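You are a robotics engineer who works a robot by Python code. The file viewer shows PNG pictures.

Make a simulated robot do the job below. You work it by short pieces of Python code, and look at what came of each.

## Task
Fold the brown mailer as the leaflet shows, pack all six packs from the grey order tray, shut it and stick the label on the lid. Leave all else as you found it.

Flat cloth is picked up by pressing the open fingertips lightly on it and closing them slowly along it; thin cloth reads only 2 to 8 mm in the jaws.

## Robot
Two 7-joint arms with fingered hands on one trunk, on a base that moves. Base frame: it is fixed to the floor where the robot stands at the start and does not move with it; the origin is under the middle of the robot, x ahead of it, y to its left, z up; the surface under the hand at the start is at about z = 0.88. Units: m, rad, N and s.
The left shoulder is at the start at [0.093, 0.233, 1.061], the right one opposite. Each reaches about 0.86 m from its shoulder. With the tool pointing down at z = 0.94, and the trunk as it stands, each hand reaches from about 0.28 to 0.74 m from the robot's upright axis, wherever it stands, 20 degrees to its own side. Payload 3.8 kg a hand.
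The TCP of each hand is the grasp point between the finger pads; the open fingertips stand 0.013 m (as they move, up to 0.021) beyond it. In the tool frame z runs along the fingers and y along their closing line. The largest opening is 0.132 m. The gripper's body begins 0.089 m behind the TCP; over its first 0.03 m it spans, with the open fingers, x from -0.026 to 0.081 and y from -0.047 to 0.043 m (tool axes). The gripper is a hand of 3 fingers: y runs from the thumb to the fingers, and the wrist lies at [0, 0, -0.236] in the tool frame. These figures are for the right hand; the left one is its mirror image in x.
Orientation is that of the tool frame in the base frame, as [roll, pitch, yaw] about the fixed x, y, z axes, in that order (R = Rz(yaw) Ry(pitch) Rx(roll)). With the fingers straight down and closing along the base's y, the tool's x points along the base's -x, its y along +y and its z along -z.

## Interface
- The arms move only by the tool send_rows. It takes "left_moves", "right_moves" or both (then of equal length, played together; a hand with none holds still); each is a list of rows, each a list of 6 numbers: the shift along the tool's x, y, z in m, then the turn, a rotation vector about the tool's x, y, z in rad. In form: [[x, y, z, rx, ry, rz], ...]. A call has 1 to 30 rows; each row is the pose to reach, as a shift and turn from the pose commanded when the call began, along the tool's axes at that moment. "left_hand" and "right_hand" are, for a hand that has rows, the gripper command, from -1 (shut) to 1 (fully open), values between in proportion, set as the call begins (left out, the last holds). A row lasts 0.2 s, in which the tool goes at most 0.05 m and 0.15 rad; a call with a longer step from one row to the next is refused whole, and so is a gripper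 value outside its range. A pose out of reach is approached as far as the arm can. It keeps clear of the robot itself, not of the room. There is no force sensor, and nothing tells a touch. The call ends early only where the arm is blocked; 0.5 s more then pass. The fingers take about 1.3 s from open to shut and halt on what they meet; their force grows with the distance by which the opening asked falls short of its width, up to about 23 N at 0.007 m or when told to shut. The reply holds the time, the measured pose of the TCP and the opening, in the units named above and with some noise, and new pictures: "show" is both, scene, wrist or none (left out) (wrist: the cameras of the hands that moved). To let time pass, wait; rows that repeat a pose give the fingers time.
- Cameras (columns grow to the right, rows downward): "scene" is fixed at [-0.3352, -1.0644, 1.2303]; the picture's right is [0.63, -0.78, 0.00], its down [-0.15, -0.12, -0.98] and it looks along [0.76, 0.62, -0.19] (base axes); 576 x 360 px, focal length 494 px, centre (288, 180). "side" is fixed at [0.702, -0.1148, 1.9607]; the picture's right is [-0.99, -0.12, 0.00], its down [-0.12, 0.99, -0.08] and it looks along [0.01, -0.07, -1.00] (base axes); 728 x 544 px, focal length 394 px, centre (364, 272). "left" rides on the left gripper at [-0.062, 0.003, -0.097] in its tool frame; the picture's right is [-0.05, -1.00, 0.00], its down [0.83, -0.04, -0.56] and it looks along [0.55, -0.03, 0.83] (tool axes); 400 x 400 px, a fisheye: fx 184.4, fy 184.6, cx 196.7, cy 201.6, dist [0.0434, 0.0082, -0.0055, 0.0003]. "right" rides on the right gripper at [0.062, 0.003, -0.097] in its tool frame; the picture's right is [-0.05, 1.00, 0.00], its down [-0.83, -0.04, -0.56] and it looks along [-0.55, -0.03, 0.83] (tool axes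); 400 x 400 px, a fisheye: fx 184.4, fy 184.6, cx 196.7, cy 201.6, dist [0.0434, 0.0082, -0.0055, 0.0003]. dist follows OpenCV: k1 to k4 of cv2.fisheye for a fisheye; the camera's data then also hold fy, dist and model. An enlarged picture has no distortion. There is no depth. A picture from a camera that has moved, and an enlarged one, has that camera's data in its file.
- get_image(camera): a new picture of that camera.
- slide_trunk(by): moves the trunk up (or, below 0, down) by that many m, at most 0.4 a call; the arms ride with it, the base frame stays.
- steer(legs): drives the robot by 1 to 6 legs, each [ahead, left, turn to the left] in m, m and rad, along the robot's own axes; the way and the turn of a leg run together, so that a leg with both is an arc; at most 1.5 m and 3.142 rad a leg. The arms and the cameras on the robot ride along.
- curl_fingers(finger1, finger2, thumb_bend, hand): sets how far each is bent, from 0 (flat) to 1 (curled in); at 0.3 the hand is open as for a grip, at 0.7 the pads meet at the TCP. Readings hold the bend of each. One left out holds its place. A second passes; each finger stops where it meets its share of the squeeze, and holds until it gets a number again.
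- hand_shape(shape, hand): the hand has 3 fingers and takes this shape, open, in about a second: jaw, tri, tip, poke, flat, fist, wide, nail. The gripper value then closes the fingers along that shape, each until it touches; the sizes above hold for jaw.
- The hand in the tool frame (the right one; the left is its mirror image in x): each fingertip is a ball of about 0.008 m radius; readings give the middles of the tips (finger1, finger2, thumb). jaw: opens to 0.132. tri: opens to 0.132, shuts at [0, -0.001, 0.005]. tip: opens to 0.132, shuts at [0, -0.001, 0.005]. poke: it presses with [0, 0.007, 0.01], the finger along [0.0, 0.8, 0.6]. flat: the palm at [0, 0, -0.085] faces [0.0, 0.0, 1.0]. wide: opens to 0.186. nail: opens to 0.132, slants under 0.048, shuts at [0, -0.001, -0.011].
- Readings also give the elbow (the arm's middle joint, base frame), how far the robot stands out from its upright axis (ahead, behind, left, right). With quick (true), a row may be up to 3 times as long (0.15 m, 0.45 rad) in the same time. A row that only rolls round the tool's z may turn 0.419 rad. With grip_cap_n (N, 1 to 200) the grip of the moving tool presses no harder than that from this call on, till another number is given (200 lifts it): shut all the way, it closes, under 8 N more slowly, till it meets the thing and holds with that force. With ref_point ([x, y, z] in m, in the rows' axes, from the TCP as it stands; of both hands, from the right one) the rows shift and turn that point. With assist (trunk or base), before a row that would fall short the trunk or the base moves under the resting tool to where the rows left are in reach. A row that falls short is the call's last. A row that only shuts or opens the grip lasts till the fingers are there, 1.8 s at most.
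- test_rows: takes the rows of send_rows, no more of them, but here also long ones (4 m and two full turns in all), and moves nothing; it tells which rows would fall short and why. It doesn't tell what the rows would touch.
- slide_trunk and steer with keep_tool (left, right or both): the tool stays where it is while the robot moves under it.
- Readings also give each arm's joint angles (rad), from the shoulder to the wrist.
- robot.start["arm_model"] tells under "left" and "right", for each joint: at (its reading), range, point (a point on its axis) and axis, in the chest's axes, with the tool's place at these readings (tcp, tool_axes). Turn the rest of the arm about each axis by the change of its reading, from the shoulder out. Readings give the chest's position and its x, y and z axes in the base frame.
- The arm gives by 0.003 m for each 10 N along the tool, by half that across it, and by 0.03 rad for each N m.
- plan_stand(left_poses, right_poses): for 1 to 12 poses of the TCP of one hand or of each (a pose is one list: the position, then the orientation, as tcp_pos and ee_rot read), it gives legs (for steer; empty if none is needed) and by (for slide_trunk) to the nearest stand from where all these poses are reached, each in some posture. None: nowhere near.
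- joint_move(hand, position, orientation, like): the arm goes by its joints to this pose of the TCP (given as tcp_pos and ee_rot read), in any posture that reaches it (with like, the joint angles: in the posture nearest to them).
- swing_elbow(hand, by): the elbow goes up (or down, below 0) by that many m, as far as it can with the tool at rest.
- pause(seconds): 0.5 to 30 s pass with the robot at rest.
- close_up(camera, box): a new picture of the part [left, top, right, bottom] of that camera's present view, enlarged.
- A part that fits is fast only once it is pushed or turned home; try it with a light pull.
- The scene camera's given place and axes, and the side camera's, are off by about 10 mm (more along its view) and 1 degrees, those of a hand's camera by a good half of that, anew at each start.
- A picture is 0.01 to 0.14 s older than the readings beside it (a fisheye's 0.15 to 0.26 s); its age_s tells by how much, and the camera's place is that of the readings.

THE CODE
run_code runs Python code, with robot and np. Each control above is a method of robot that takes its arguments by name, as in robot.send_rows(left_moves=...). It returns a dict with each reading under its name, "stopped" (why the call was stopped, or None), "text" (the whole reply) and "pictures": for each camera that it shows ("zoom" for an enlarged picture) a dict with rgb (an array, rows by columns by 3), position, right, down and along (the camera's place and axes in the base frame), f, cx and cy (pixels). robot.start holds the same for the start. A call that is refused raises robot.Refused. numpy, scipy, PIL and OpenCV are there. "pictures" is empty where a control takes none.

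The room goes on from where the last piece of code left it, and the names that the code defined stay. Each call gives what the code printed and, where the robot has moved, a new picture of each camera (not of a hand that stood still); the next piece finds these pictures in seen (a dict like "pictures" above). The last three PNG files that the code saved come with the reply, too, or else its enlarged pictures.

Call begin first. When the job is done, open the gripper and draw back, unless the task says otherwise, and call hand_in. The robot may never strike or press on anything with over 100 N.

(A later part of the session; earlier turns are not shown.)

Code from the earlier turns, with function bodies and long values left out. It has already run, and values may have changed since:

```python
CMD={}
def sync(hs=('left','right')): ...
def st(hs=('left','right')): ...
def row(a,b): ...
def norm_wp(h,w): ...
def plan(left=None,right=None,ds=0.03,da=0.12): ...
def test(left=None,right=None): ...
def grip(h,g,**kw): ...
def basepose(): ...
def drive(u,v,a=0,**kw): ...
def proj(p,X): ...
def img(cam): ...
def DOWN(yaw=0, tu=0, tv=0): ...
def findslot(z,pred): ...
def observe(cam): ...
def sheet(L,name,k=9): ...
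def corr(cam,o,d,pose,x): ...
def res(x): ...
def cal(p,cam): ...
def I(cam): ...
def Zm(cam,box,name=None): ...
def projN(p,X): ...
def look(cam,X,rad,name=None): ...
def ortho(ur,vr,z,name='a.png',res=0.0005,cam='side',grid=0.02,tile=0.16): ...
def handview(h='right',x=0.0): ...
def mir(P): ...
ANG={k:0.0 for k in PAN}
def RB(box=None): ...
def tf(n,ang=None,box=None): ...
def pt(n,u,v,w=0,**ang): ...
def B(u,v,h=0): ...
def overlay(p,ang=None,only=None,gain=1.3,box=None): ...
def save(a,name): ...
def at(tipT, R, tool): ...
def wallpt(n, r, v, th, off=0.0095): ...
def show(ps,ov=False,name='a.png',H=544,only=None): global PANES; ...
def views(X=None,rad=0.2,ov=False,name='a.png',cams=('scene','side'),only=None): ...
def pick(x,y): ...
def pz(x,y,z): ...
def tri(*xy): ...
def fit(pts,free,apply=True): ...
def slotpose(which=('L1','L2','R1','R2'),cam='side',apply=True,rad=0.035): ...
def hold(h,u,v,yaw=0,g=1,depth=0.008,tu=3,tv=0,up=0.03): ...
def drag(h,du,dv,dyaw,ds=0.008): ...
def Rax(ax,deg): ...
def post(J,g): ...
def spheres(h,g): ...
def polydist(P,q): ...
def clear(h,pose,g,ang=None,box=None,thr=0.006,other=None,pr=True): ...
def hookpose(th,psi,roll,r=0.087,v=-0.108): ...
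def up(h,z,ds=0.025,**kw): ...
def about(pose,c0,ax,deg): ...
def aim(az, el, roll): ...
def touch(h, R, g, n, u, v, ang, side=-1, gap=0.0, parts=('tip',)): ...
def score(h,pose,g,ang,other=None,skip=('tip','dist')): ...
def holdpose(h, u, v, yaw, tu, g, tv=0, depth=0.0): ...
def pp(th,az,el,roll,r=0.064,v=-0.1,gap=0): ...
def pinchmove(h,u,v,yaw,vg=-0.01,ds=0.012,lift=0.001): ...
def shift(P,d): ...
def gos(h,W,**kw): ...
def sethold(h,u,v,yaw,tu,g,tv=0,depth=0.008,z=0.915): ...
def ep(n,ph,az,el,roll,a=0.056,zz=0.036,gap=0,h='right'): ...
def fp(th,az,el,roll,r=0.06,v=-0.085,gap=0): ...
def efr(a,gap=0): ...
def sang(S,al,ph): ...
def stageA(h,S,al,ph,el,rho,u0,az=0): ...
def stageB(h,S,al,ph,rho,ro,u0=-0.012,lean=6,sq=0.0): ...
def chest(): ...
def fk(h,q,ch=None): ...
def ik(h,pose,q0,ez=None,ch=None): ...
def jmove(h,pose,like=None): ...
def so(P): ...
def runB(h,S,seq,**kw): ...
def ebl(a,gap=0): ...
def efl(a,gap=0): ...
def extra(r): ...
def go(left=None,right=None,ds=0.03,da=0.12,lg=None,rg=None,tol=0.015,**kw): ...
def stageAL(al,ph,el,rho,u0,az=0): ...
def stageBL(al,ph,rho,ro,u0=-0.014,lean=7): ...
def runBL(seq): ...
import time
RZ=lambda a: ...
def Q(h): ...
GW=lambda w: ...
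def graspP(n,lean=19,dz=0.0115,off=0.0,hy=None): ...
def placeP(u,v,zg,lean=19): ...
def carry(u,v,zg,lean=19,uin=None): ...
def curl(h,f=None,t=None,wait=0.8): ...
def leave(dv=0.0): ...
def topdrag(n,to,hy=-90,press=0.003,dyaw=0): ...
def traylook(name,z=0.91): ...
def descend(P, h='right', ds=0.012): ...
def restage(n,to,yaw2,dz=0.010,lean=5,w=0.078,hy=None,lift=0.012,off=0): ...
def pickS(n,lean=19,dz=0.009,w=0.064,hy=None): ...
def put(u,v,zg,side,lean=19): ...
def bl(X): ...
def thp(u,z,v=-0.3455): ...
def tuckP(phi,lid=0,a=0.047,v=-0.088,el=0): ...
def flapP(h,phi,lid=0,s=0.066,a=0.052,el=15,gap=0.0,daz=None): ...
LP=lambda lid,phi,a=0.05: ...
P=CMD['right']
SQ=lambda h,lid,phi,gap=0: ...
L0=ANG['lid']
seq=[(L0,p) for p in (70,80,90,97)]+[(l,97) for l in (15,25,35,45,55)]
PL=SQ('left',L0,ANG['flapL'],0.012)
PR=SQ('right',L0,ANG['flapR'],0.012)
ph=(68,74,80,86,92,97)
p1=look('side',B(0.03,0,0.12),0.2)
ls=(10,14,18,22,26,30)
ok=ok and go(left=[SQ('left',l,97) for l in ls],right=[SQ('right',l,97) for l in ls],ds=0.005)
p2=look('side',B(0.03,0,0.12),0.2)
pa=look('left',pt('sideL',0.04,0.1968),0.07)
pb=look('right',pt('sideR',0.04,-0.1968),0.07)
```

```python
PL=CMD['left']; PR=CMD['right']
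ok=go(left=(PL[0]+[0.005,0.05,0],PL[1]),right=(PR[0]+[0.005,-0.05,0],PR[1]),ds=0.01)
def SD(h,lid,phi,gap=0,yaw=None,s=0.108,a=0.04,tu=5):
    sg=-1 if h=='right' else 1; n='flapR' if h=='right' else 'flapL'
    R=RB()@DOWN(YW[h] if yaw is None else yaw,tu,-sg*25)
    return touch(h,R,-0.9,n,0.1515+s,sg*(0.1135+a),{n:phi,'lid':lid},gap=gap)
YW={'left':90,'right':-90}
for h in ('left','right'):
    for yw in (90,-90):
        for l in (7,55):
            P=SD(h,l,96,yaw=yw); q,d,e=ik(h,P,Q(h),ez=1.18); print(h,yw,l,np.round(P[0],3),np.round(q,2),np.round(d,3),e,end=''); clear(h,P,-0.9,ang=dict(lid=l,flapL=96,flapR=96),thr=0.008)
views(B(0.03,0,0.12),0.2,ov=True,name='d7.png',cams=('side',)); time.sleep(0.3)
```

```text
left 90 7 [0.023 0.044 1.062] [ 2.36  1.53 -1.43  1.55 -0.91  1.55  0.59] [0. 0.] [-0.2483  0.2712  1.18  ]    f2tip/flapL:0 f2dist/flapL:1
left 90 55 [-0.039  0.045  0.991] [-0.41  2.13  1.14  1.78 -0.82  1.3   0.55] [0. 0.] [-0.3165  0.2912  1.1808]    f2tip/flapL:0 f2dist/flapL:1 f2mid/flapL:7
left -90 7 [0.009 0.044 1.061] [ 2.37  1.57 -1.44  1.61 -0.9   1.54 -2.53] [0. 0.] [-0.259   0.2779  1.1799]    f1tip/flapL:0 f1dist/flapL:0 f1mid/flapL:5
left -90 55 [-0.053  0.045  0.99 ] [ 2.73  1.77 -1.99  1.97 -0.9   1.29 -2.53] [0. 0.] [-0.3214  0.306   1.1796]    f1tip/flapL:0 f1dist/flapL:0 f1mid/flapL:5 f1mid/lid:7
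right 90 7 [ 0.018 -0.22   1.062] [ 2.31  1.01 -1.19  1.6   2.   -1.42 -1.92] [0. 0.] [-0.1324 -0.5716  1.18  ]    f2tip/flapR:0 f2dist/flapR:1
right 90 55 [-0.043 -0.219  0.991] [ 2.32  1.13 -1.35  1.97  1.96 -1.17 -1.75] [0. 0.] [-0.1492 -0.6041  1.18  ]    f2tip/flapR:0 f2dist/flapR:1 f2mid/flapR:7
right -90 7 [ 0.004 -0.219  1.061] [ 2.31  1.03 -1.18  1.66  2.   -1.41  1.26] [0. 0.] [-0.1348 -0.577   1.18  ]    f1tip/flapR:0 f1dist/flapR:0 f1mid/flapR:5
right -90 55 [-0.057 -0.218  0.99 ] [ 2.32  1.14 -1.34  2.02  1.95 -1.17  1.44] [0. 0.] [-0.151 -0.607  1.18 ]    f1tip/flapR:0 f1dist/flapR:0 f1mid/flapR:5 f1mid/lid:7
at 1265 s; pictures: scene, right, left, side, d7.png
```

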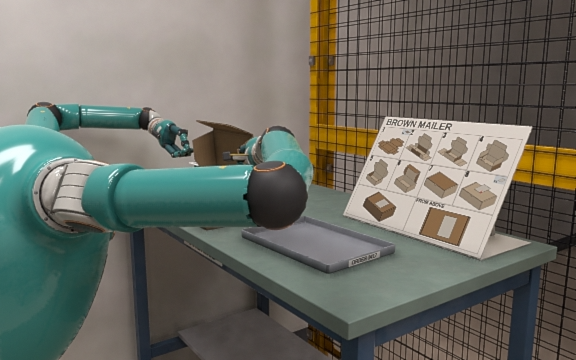

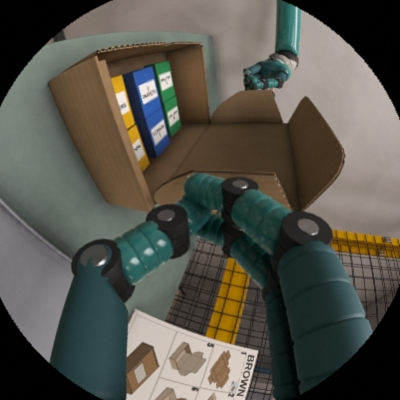

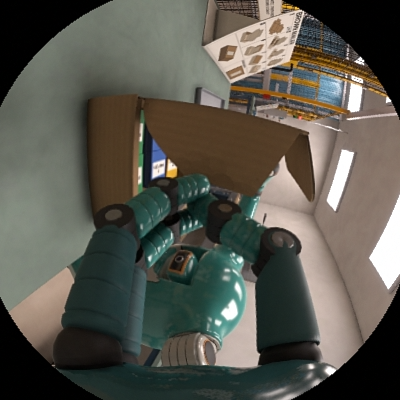

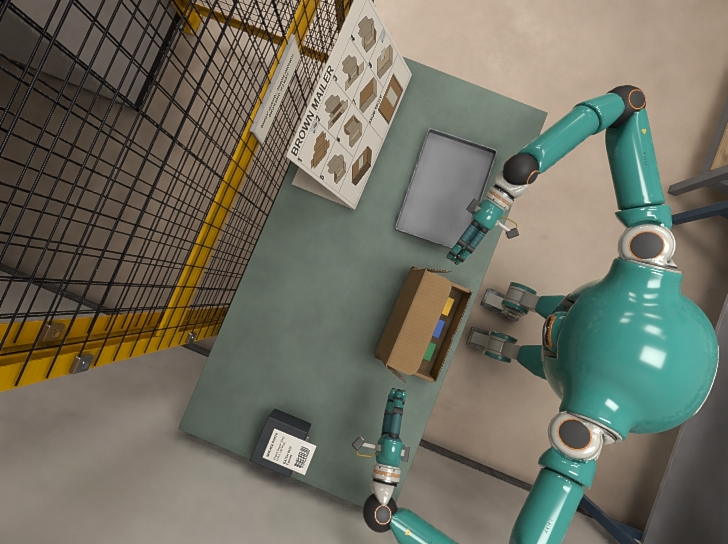

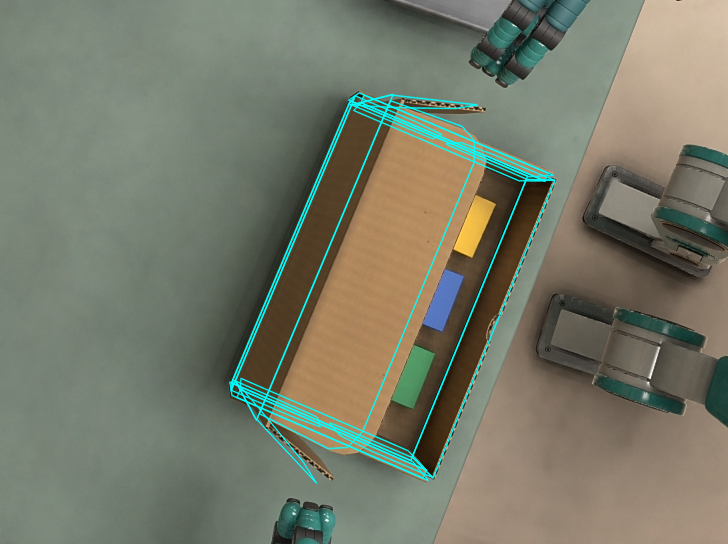

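```python
fit([('flapR',0.276,-0.177,486,109),('flapL',0.276,0.177,333,478),('lid',0.3045,0.1135,270,425),('lid',0.297,-0.1135,401,99)],['lid','flapR','flapL'])
L0=ANG['lid']
PL=SD('left',L0,ANG['flapL'],0.012); PR=SD('right',L0,ANG['flapR'],0.012)
ok=go(left=[(PL[0]+[0,0.05,0],RB()@DOWN(10,5,-40)),(PL[0]+[0,0.04,0],PL[1]),PL],right=[(PR[0]+[0,-0.05,0],RB()@DOWN(-10,5,40)),(PR[0]+[0,-0.04,0],PR[1]),PR],ds=0.02,lg=-0.9,rg=-0.9); st()
ph=(72,78,84,90,97)
ok=ok and go(left=[SD('left',L0,p) for p in ph],right=[SD('right',L0,p) for p in ph],ds=0.006); st()
p1=look('side',B(0.03,0,0.12),0.2)
ls=(13,16,19,22,25)
ok=ok and go(left=[SD('left',l,97) for l in ls],right=[SD('right',l,97) for l in ls],ds=0.005); st()
p2=look('side',B(0.03,0,0.12),0.2); ANG.update(lid=25,flapL=97,flapR=97); show([p1,p2],name='d7.png')
views(B(0.03,0,0.12),0.2,ov=True,name='d8.png',cams=('scene','side')); time.sleep(0.3)
```

```text
{'lid': 10.013, 'flapR': 71.6196, 'flapL': 71.7582} res [0.5 0.3 0.5 1. ]
left p [0.0275 0.0694 1.0598] err_mm [-0.1 -1.8 -1. ] rot [-0.001  0.001 -0.005] w 0.0066 elb [-0.242  0.279  1.147] q [2.101, 1.522, -1.087, 1.482, -0.997, 1.681, 0.578]
right p [ 0.0084 -0.2477  1.0579] err_mm [ 0.4 -0.5 -1.7] rot [-0.003  0.002  0.001] w 0.0075 elb [-0.152 -0.596  1.19 ] q [2.363, 1.114, -1.276, 1.676, 2.073, -1.379, 1.182]
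left p [0.0181 0.0415 1.0592] err_mm [ 0.6 -1.5 -0.4] rot [-0.002 -0.001 -0.005] w 0.0062 elb [-0.237  0.276  1.151] q [2.103, 1.515, -1.075, 1.569, -0.991, 1.639, 0.661]
right p [-0.0006 -0.2195  1.0568] err_mm [ 0.5 -1.  -1.6] rot [-0.004  0.002  0.003] w 0.007 elb [-0.144 -0.581  1.193] q [2.395, 1.056, -1.297, 1.684, 2.065, -1.344, 1.243]
left p [-0.0067  0.0419  1.0418] err_mm [ 0.3 -1.5 -0.3] rot [-0.002  0.001 -0.004] w 0.0069 elb [-0.261  0.29   1.144] q [2.053, 1.599, -1.065, 1.709, -0.965, 1.574, 0.689]
right p [-0.0257 -0.2179  1.0406] err_mm [-0.2  0.2 -0.3] rot [ 0.001  0.002 -0.   ] w 0.007 elb [-0.147 -0.592  1.191] q [2.375, 1.093, -1.293, 1.813, 2.04, -1.293, 1.321]
at 1274 s; pictures: scene, right, left, side, d7.png, d8.png
```

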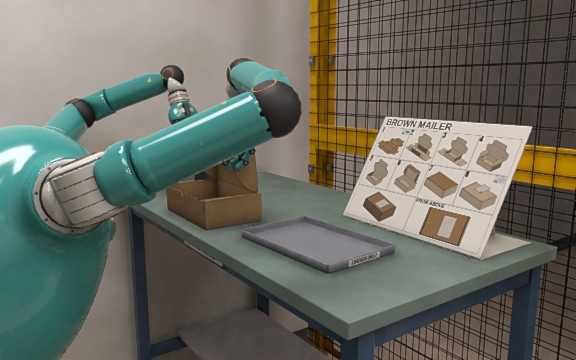

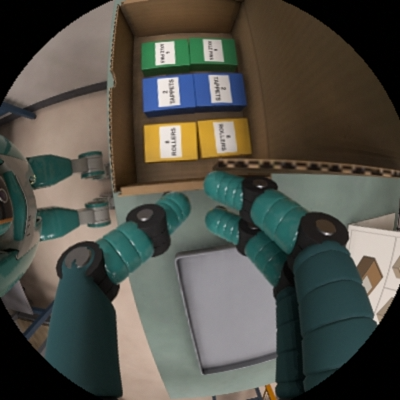

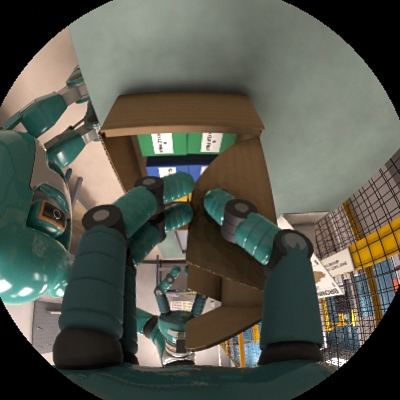

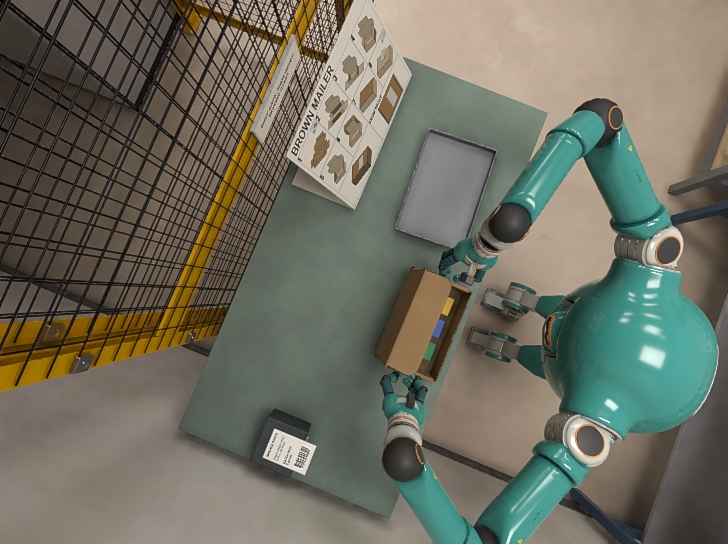

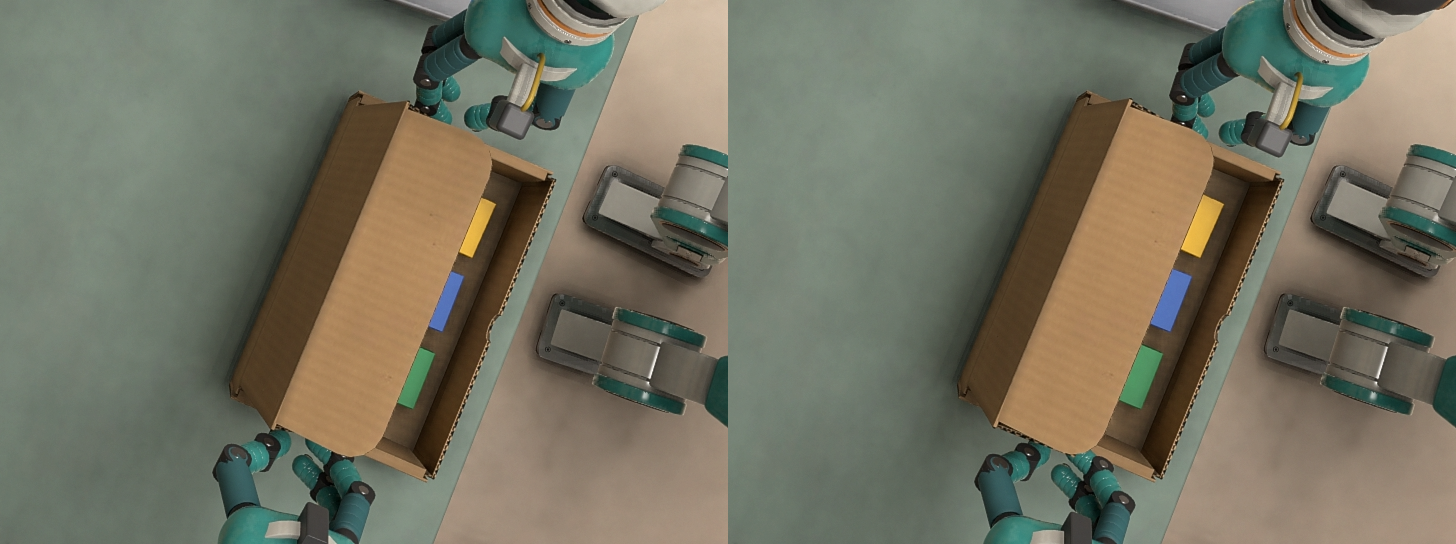

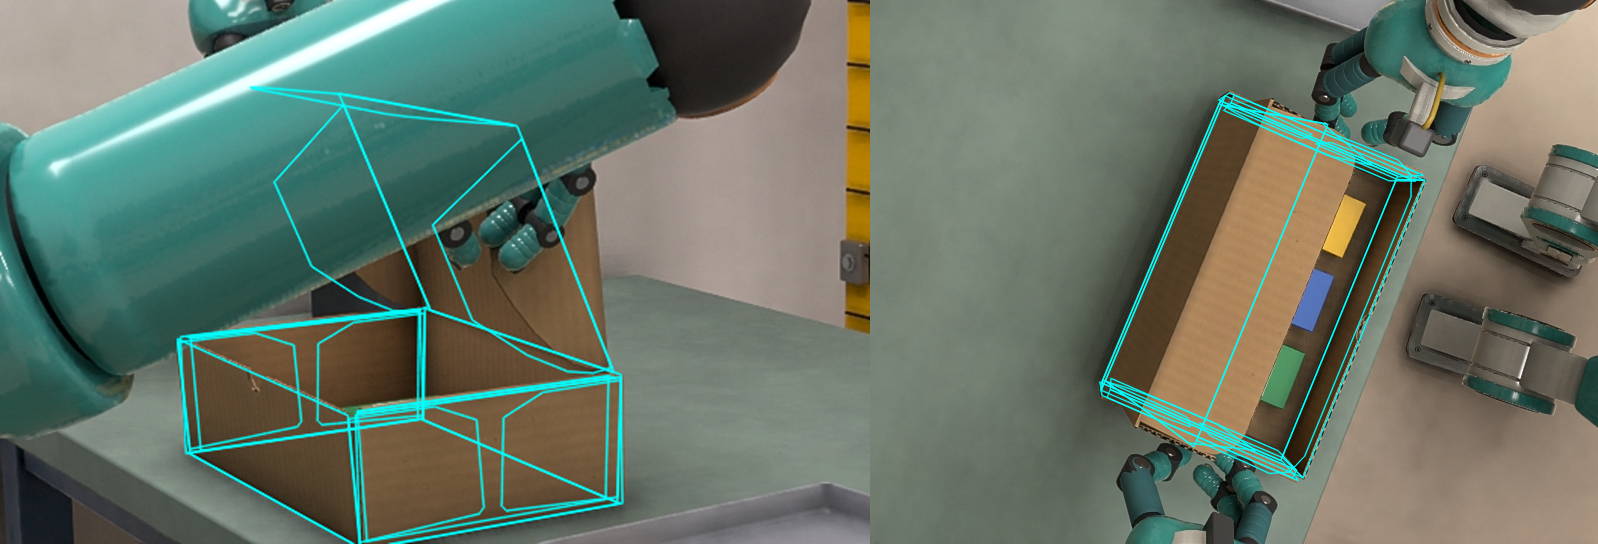

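```python
PL=CMD['left']; PR=CMD['right']
ok=go(left=[(PL[0]+[0.0,0.02,0],PL[1]),(PL[0]+[0.0,0.055,0],PL[1])],right=[(PR[0]+[0.0,-0.02,0],PR[1]),(PR[0]+[0.0,-0.055,0],PR[1])],ds=0.01)
ANG.update(lid=10,flapL=72,flapR=72)
WC={'right':0.037,'left':0.037}; BETA={'right':22,'left':20}; ELC={'right':15,'left':30}
def CP(h,lid,phi=96,s=0.118,out=0.0,back=0.0):
    sg=-1 if h=='right' else 1; n_='flapR' if h=='right' else 'flapL'; g=GW(WC[h])
    Rl,tl=tf('lid',dict(lid=lid)); sd=Rl[:,0]; n=-Rl[:,2]; inw=-sg*Rl[:,1]
    b,e=np.radians([BETA[h],ELC[h]]); f=inw*np.cos(e)-sd*np.sin(e)
    z=f*np.cos(b)-n*np.sin(b); y=(n*np.cos(b)+f*np.sin(b))*(1 if h=='right' else -1)
    R=np.column_stack([np.cross(y,z),y,z]); S=[(nm,R@c,r) for nm,c,r in spheres(h,g) if nm.endswith('tip')]
    lidd=[q for q in S if (q[0]=='thtip')==(h=='left')]; fl=[q for q in S if q not in lidd] if False else [q for q in S if (q[0]=='thtip')!=(h=='left')]
    Rf,tfl=tf(n_,{'lid':lid,n_:phi}); nf=-Rf[:,2]; H=Rl@np.array([0.1515+s,sg*0.1135,0])+tl
    A=np.array([n,nf,sd]); bb=np.array([n@H+0.0095+back-min(n@q[1] for q in lidd), nf@H+0.0095-min(nf@q[1] for q in fl), sd@H-np.mean([sd@q[1] for q in fl])])
    p=np.linalg.solve(A,bb)-inw*out
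    CP.info={q[0]:np.round(Rl.T@(p+q[1]-tl)-[0.1515,0,0],3).tolist() for q in S}
    return (p,R)
for h in ('left','right'):
    q=Q(h)
    for l in (10,30,57):
        P=CP(h,l); q,d,e=ik(h,P,q,ez=1.12); print(h,l,np.round(P[0],3),np.round(q,2),np.round(d,3),e,CP.info); clear(h,P,GW(WC[h]),ang=dict(lid=l,flapL=96,flapR=96),thr=0.008)
test(left=[CP('left',10,out=0.06,back=0.008),CP('left',10),CP('left',30),CP('left',57)],right=[CP('right',10,out=0.06,back=0.008),CP('right',10),CP('right',30),CP('right',57)])
views(B(0.03,0,0.12),0.2,ov=True,name='d7.png',cams=('side',)); time.sleep(0.3)
```

```text
left 10 [0.037 0.033 1.071] [ 2.02  1.31 -1.2   0.99 -0.43  1.86  0.17] [0. 0.] [-0.1835  0.2381  1.12  ] {'f1tip': [0.108, 0.131, 0.039], 'f2tip': [0.128, 0.119, 0.039], 'thtip': [0.11, 0.111, -0.01]}
    f2tip/flapL:-0 thtip/lid:0 thtip/flapL:0 thdist/flapL:3 thdist/lid:3 f2dist/flapL:4
left 30 [-0.     0.034  1.055] [ 1.86  1.59 -1.07  1.46 -0.47  1.53 -0.04] [0. 0.] [-0.2579  0.2952  1.12  ] {'f1tip': [0.108, 0.131, 0.039], 'f2tip': [0.128, 0.119, 0.039], 'thtip': [0.11, 0.111, -0.01]}
    f2tip/flapL:0 thtip/lid:0 thtip/flapL:0 thdist/flapL:3 thdist/lid:3 f2dist/flapL:4
left 57 [-0.037  0.034  1.015] [ 0.63  1.85  0.03  1.85 -0.45  1.08 -0.47] [0. 0.] [-0.3565  0.3297  1.12  ] {'f1tip': [0.108, 0.131, 0.039], 'f2tip': [0.128, 0.119, 0.039], 'thtip': [0.11, 0.111, -0.009]}
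    thtip/lid:-0 f2tip/flapL:-0 thtip/flapL:0 thdist/flapL:3 thdist/lid:3 f2dist/flapL:4
right 10 [ 0.034 -0.202  1.072] [ 2.01  1.03 -1.2   1.32  2.85 -1.22  0.25] [0.    0.001] [-0.1219 -0.5976  1.0956] {'f1tip': [0.124, -0.097, -0.01], 'f2tip': [0.101, -0.103, -0.01], 'thtip': [0.118, -0.119, 0.037]}
    f1tip/lid:0 f2tip/lid:0 thtip/flapR:0 thdist/flapR:5 f2dist/lid:5 f1dist/lid:5 f2tip/flapR:5 f2dist/flapR:7
right 30 [-0.004 -0.201  1.056] [ 2.07  1.19 -1.3   1.66  2.78 -0.95  0.03] [0. 0.] [-0.151  -0.6376  1.12  ] {'f1tip': [0.124, -0.097, -0.01], 'f2tip': [0.101, -0.103, -0.009], 'thtip': [0.118, -0.119, 0.037]}
    thtip/flapR:-0 f2tip/lid:-0 f1tip/lid:0 thdist/flapR:5 f2dist/lid:5 f1dist/lid:5 f2tip/flapR:5 f2dist/flapR:7
right 57 [-0.041 -0.2    1.016] [ 2.02  1.34 -1.3   2.04  2.47 -0.59 -0.12] [0. 0.] [-0.1826 -0.6746  1.12  ] {'f1tip': [0.124, -0.097, -0.009], 'f2tip': [0.101, -0.103, -0.009], 'thtip': [0.118, -0.119, 0.037]}
    f2tip/lid:-0 thtip/flapR:-0 f1tip/lid:-0 thdist/flapR:5 f2dist/lid:5 f1dist/lid:5 f2tip/flapR:5 f2dist/flapR:7
every row is in reach
left fingertips at the last pose, as now bent (base frame): [[0.57, 0.062, 0.998], [0.55, 0.056, 1.01], [0.573, 0.049, 1.02]]
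right fingertips at the last pose, as now bent (base frame): [[0.499, -0.155, 1.027], [0.515, -0.166, 1.014], [0.49, -0.165, 1.004]]
at 1275 s; pictures: scene, right, left, side, d7.png
```

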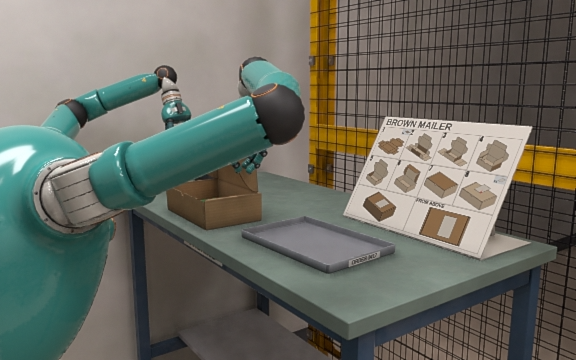

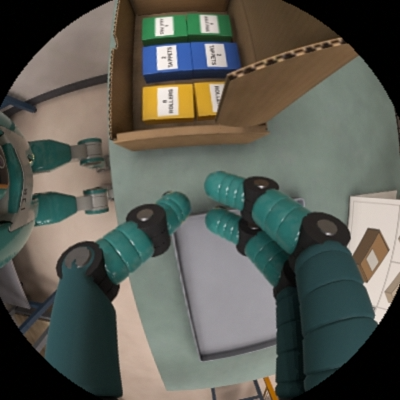

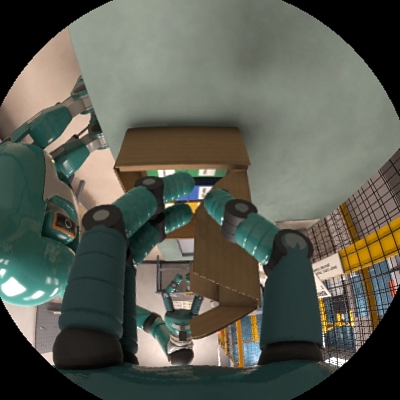

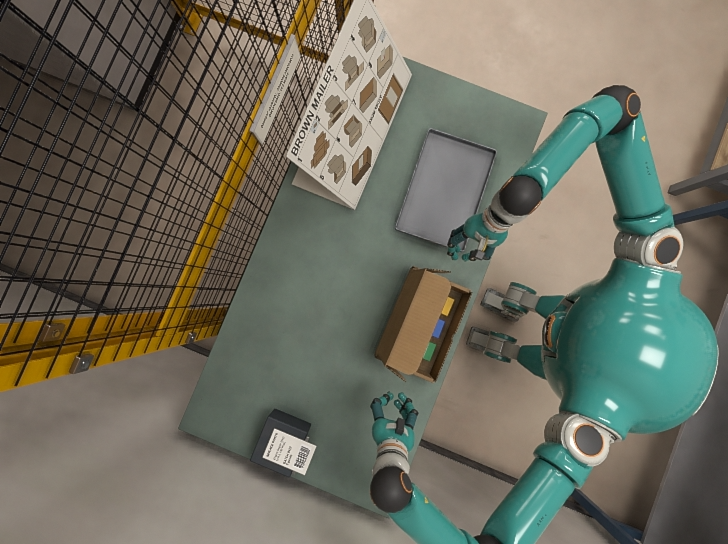

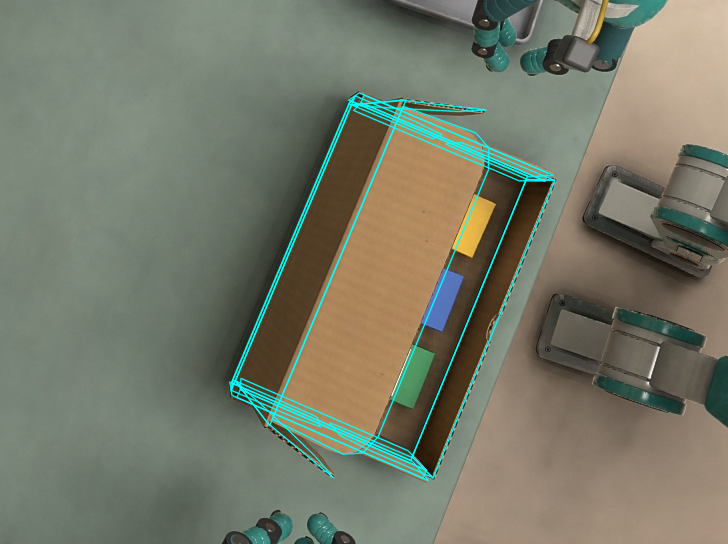

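```python
WC['left']=0.042; ELC['right']=20; BETA['right']=22; WC['right']=0.04
def CL(l,phi=96,**k):
    BETA['left']=float(np.interp(l,[10,24],[23,30])); ELC['left']=26; return CP('left',l,phi,s=0.113,**k)
def CR(l,phi=96,**k): return CP('right',l,phi,s=0.115,**k)
for h,F in (('left',CL),('right',CR)):
    q=Q(h)
    for l in (10,17,24,40,57):
        P=F(l); q,d,e=ik(h,P,q,ez=1.12); print(h,l,np.round(q,2),np.round(d,3),e,CP.info); clear(h,P,GW(WC[h]),ang=dict(lid=l,flapL=96,flapR=96),thr=0.003)
preL=CL(10,72,out=0.02,back=0.004); preR=CR(10,72,out=0.02,back=0.004)
test(left=[preL,CL(10),CL(17),CL(24),CL(57)],right=[preR,CR(10),CR(17),CR(24),CR(57)])
for h,pre in (('left',preL),('right',preR)):
    W=[(pre[0]+[0,0.025 if h=='left' else -0.025,0],pre[1]),pre]
    for w in plan(**{h:W})[h]:
        c=clear(h,w,GW(0.04),thr=0.004,pr=False)
        if c: print(h,np.round(w[0],3),c)
```

```text
left 10 [ 2.05  1.28 -1.32  0.93 -0.32  1.89  0.08] [0. 0.] [-0.1759  0.23    1.1199] {'f1tip': [0.102, 0.129, 0.043], 'f2tip': [0.124, 0.119, 0.043], 'thtip': [0.104, 0.105, -0.01]}
    f2tip/flapL:0 thtip/lid:0 thdist/lid:3
left 17 [ 2.03  1.32 -1.28  1.03 -0.37  1.86  0.01] [0. 0.] [-0.1862  0.2409  1.12  ] {'f1tip': [0.102, 0.129, 0.042], 'f2tip': [0.124, 0.119, 0.042], 'thtip': [0.102, 0.102, -0.009]}
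    thtip/lid:-0 f2tip/flapL:0
left 24 [ 2.01  1.36 -1.24  1.13 -0.42  1.82 -0.06] [0. 0.] [-0.1963  0.2506  1.12  ] {'f1tip': [0.102, 0.129, 0.04], 'f2tip': [0.124, 0.119, 0.04], 'thtip': [0.101, 0.099, -0.01]}
    f2tip/flapL:0 thtip/lid:0
left 40 [ 1.89  1.57 -1.13  1.47 -0.49  1.57 -0.22] [0. 0.] [-0.2507  0.2911  1.12  ] {'f1tip': [0.102, 0.129, 0.04], 'f2tip': [0.124, 0.119, 0.04], 'thtip': [0.101, 0.099, -0.01]}
    f2tip/flapL:0 thtip/lid:0
left 57 [ 1.63  1.75 -0.92  1.76 -0.53  1.29 -0.44] [0. 0.] [-0.3088  0.3179  1.1201] {'f1tip': [0.102, 0.129, 0.04], 'f2tip': [0.124, 0.119, 0.04], 'thtip': [0.101, 0.099, -0.009]}
    thtip/lid:-0 f2tip/flapL:-0
right 10 [ 2.1   1.04 -1.31  1.32  2.85 -1.22  0.28] [0. 0.] [-0.1238 -0.5944  1.1165] {'f1tip': [0.119, -0.095, -0.01], 'f2tip': [0.096, -0.103, -0.01], 'thtip': [0.115, -0.119, 0.041]}
    f1tip/lid:0 f2tip/lid:0 thtip/flapR:0
right 17 [ 2.09  1.1  -1.29  1.45  2.79 -1.12  0.24] [0. 0.] [-0.1334 -0.6106  1.12  ] {'f1tip': [0.119, -0.095, -0.01], 'f2tip': [0.096, -0.103, -0.01], 'thtip': [0.115, -0.119, 0.041]}
    thtip/flapR:0 f2tip/lid:0 f1tip/lid:0
right 24 [ 2.08  1.15 -1.26  1.58  2.71 -1.03  0.21] [0. 0.] [-0.1425 -0.6252  1.12  ] {'f1tip': [0.119, -0.095, -0.009], 'f2tip': [0.096, -0.103, -0.009], 'thtip': [0.115, -0.119, 0.041]}
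    f2tip/lid:-0 f1tip/lid:-0 thtip/flapR:0
right 40 [ 2.04  1.25 -1.23  1.84  2.53 -0.82  0.15] [0. 0.] [-0.1631 -0.6531  1.12  ] {'f1tip': [0.119, -0.095, -0.009], 'f2tip': [0.096, -0.103, -0.009], 'thtip': [0.115, -0.119, 0.041]}
    f2tip/lid:-0 f1tip/lid:-0 thtip/flapR:-0
right 57 [ 2.02  1.34 -1.26  2.08  2.26 -0.59  0.13] [0. 0.] [-0.1823 -0.6743  1.12  ] {'f1tip': [0.119, -0.095, -0.01], 'f2tip': [0.096, -0.103, -0.009], 'thtip': [0.115, -0.119, 0.041]}
    f2tip/lid:-0 thtip/flapR:-0 f1tip/lid:0
every row is in reach
left fingertips at the last pose, as now bent (base frame): [[0.574, 0.056, 0.994], [0.553, 0.051, 1.006], [0.576, 0.039, 1.015]]
right fingertips at the last pose, as now bent (base frame): [[0.502, -0.154, 1.023], [0.517, -0.167, 1.01], [0.492, -0.165, 1.001]]
at 1275 s; pictures: scene, side
```

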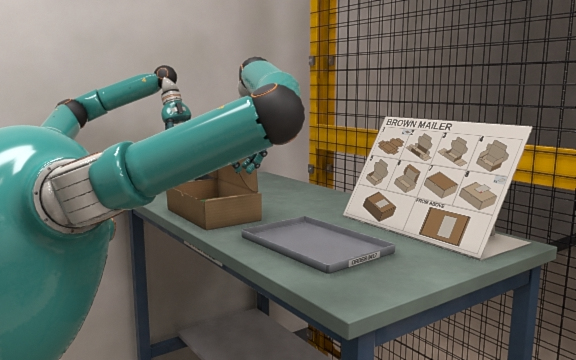

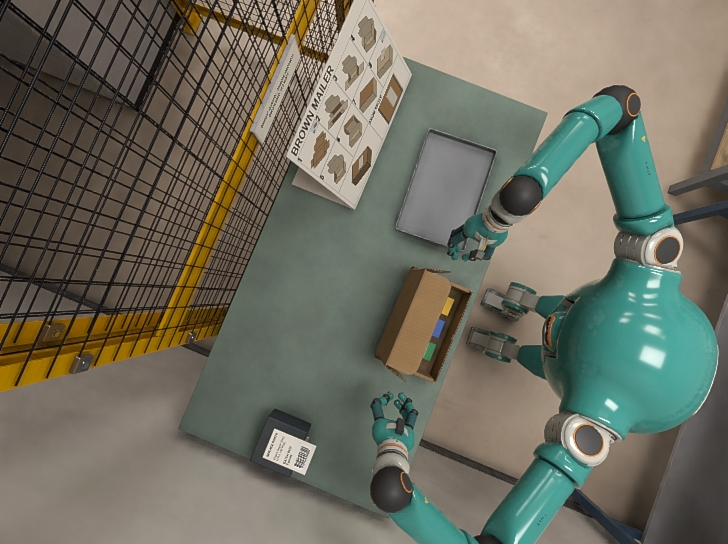

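```python
ok=go(left=[(preL[0]+[0,0.02,0],preL[1]),preL],right=[(preR[0]+[0,-0.025,0],preR[1]),preR],lg=GW(WC['left']),rg=GW(WC['right']),ds=0.02); st()
ph=(72,80,88,96)
ok=ok and go(left=[CL(10,p,back=0.003) for p in ph],right=[CR(10,p,back=0.003) for p in ph],ds=0.006); st()
p1=look('side',B(0.03,0,0.12),0.2)
ls=(11,14,17,20,23,26)
ok=ok and go(left=[CL(l) for l in ls],right=[CR(l) for l in ls],ds=0.005); st()
ANG.update(lid=26,flapL=96,flapR=96)
p2=look('side',B(0.03,0,0.12),0.2); show([p1,p2],name='d7.png')
views(B(0.03,0,0.12),0.2,ov=True,name='d8.png',cams=('scene','side')); time.sleep(0.3)
```

```text
NOTE [] {'left hand out of reach, approached as far as the arm can': 'row 8 (row 8: joint 6 at its end (1 is at the shoulder); short by 0.004 m and 0.07 rad)'}
OFF PATH left [-0.0029  0.0205 -0.0017] 0.07
left p [0.0375 0.0877 1.064 ] err_mm [0. 0. 0.] rot [0. 0. 0.] w 0.0414 elb [-0.177  0.228  1.137] q [2.117, 1.292, -1.478, 0.764, -0.332, 2.018, -0.037]
right p [ 0.0375 -0.263   1.0693] err_mm [  1.6 -25.5   0.8] rot [ 0.005  0.001 -0.001] w 0.0404 elb [-0.132 -0.622  1.066] q [1.836, 1.058, -0.885, 1.3, 2.606, -1.412, 0.412]
left p [0.0375 0.0877 1.064 ] err_mm [0. 0. 0.] rot [0. 0. 0.] w 0.0414 elb [-0.177  0.228  1.137] q [2.117, 1.292, -1.478, 0.764, -0.332, 2.018, -0.037]
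right p [ 0.0375 -0.263   1.0693] err_mm [  1.6 -25.5   0.8] rot [ 0.005  0.001 -0.001] w 0.0404 elb [-0.132 -0.622  1.066] q [1.836, 1.058, -0.885, 1.3, 2.606, -1.412, 0.412]
left p [0.0375 0.0877 1.064 ] err_mm [0. 0. 0.] rot [0. 0. 0.] w 0.0414 elb [-0.177  0.228  1.137] q [2.117, 1.292, -1.478, 0.764, -0.332, 2.018, -0.037]
right p [ 0.0375 -0.263   1.0693] err_mm [  1.6 -25.5   0.8] rot [ 0.005  0.001 -0.001] w 0.0404 elb [-0.132 -0.622  1.066] q [1.836, 1.058, -0.885, 1.3, 2.606, -1.412, 0.412]
at 1278 s; pictures: scene, right, left, side, d7.png, d8.png
```

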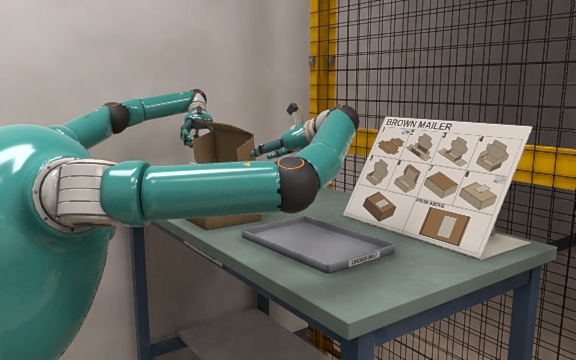

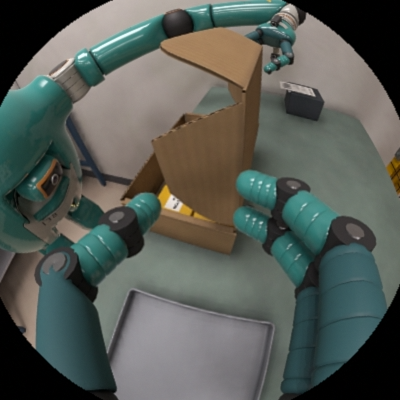

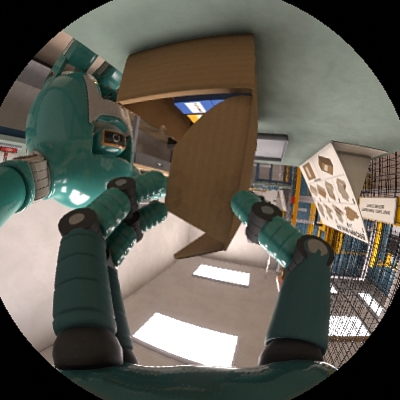

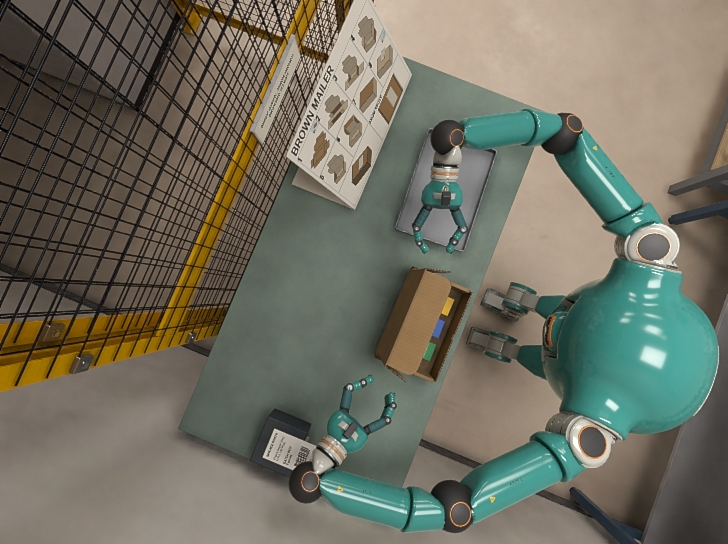

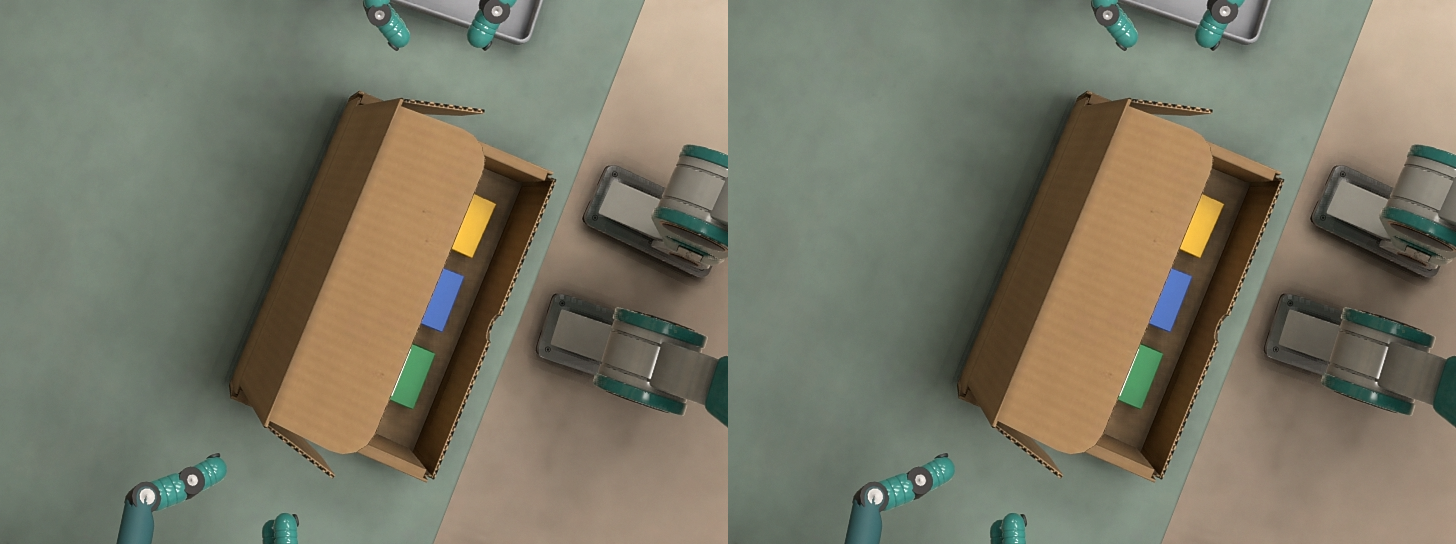

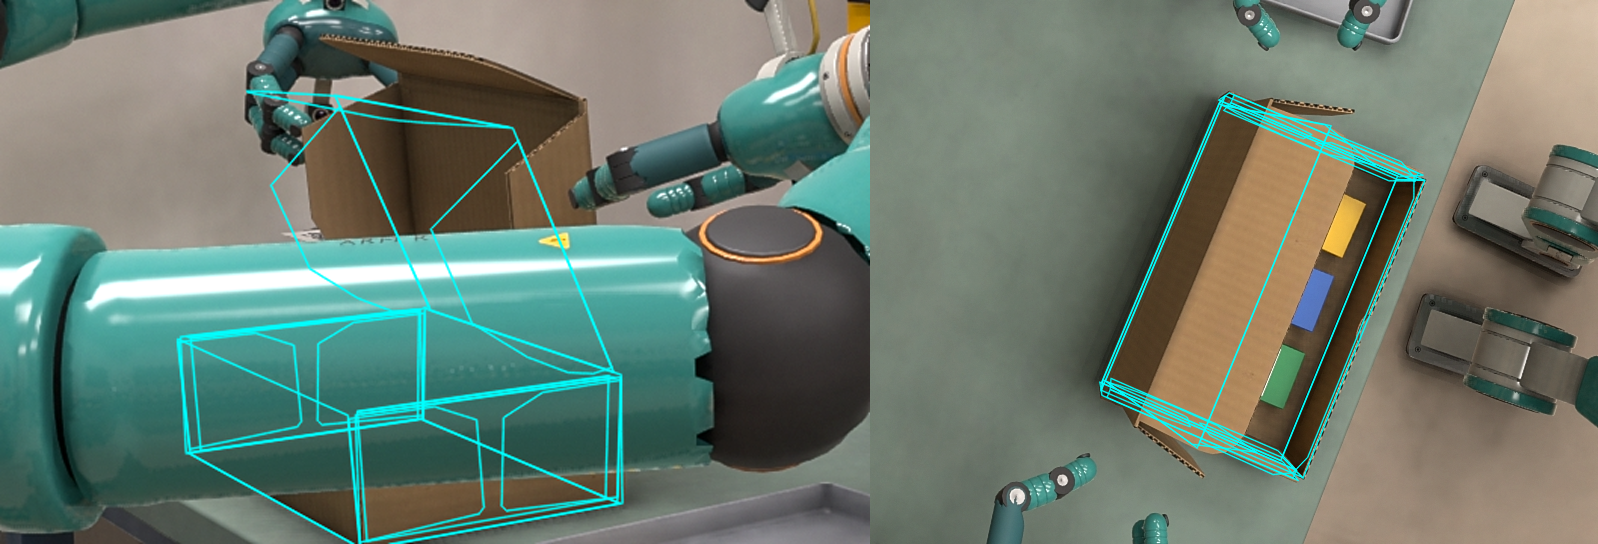

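```python
sync(); ANG.update(lid=10,flapL=72,flapR=72)
ph=(72,80,88,96)
WL=[CL(10,72,out=0.006,back=0.003)]+[CL(10,p,back=0.003) for p in ph]; WR=[CR(10,72,out=0.006,back=0.003)]+[CR(10,p,back=0.003) for p in ph]
r=test(left=WL,right=WR)
if r['text'].startswith('every'):
    ok=go(left=WL[0],right=WR[0],ds=0.012) and go(left=WL[1:],right=WR[1:],ds=0.006); st()
    p1=look('side',B(0.03,0,0.12),0.2)
    ls=(11,14,17,20,23,26)
    ok=ok and go(left=[CL(l) for l in ls],right=[CR(l) for l in ls],ds=0.005); st()
    if ok: ANG.update(lid=26,flapL=96,flapR=96)
    views(B(0.03,0,0.12),0.2,ov=True,name='d8.png',cams=('scene','side')); time.sleep(0.3)
```

```text
every row is in reach
left fingertips at the last pose, as now bent (base frame): [[0.615, 0.052, 1.054], [0.609, 0.043, 1.075], [0.659, 0.013, 1.062]]
right fingertips at the last pose, as now bent (base frame): [[0.598, -0.176, 1.075], [0.598, -0.185, 1.053], [0.541, -0.185, 1.065]]
left p [0.0388 0.0293 1.066 ] err_mm [ 0.1 -0.4  0.4] rot [ 0.     0.002 -0.   ] w 0.0415 elb [-0.177  0.226  1.132] q [2.089, 1.264, -1.442, 0.908, -0.271, 1.892, 0.031]
right p [ 0.0328 -0.201   1.068 ] err_mm [-2.7  0.3 -0.4] rot [-0.005  0.005  0.002] w 0.0401 elb [-0.113 -0.582  1.052] q [1.838, 0.916, -0.834, 1.307, 2.485, -1.337, 0.51]
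left p [0.0092 0.0263 1.0532] err_mm [-0.4 -1.   0.7] rot [-0.002 -0.003 -0.003] w 0.042 elb [-0.209  0.256  1.138] q [2.075, 1.4, -1.389, 1.187, -0.37, 1.759, -0.14]
right p [ 0.0014 -0.2003  1.0549] err_mm [-1.9  0.1 -1.1] rot [-0.006  0.002 -0.002] w 0.0398 elb [-0.13  -0.618  1.052] q [1.772, 1.03, -0.792, 1.609, 2.339, -1.161, 0.447]
at 1283 s; pictures: scene, right, left, side, d8.png
```

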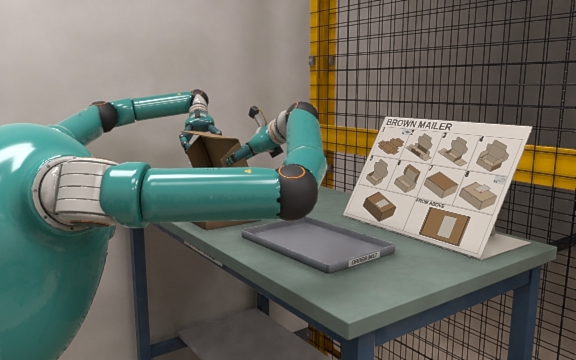

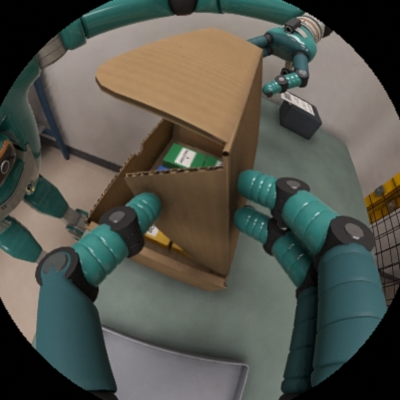

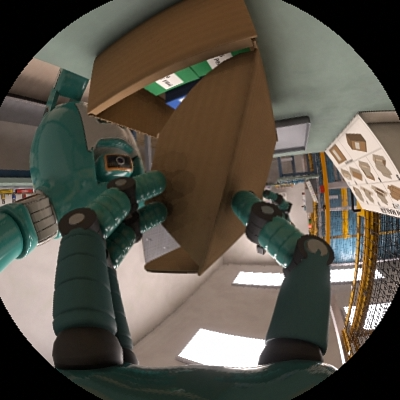

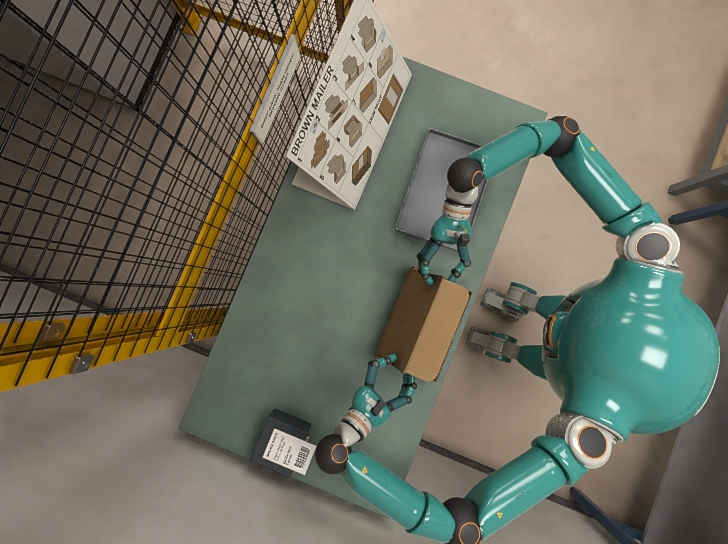

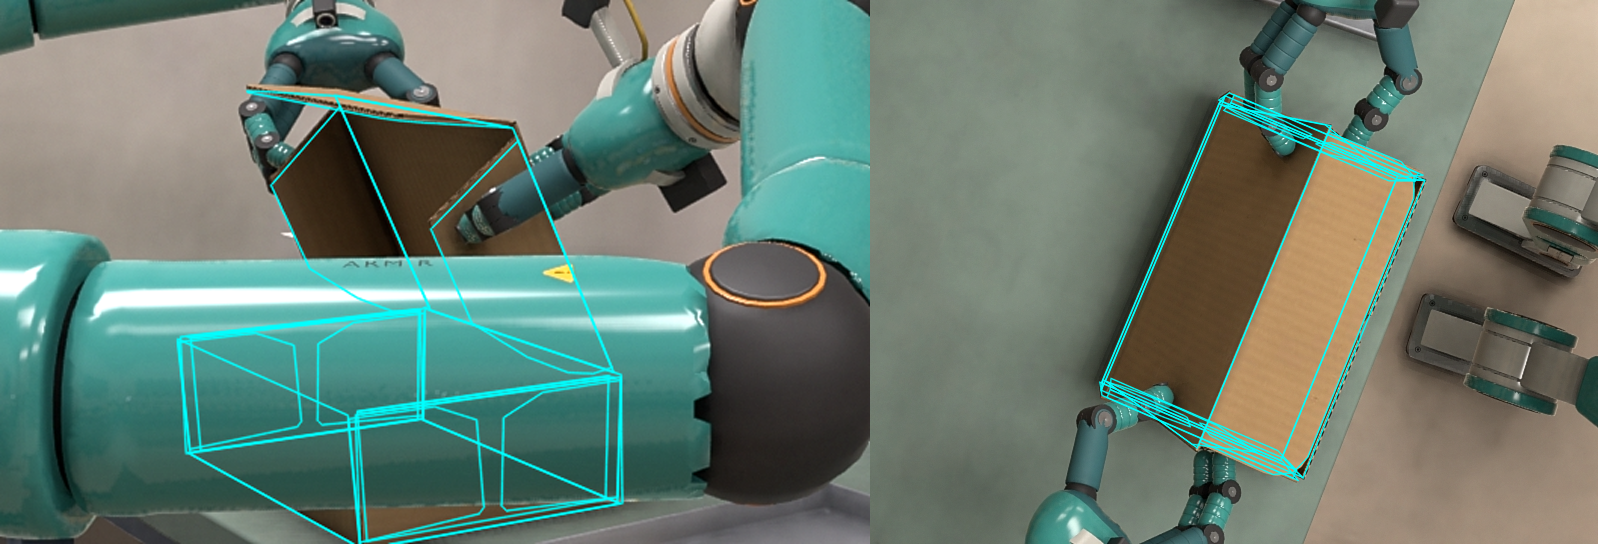

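```python
ls=(29,32,35,38,41,44)
ok=go(left=[CL(l) for l in ls],right=[CR(l) for l in ls],ds=0.005); st()
ANG.update(lid=44)
views(B(0.0,0,0.1),0.2,ov=True,name='d8.png',cams=('scene','side'))
pa=look('left',pt('sideL',0.02,0.1968),0.06); pb=look('right',pt('sideR',0.02,-0.1968),0.06); show([pa,pb],name='d7.png'); time.sleep(0.3)
```

```text
left p [-0.0178  0.027   1.0314] err_mm [-0.9 -0.7  0.5] rot [-0.001 -0.003 -0.001] w 0.042 elb [-0.269  0.296  1.141] q [2.039, 1.632, -1.374, 1.557, -0.44, 1.459, -0.344]
right p [-0.0267 -0.1992  1.0309] err_mm [-2.5  0.7 -2.6] rot [-0.003 -0.003 -0.001] w 0.0385 elb [-0.152 -0.65   1.056] q [1.717, 1.15, -0.808, 1.895, 2.168, -0.946, 0.358]
at 1286 s; pictures: scene, right, left, side, d8.png, d7.png
```

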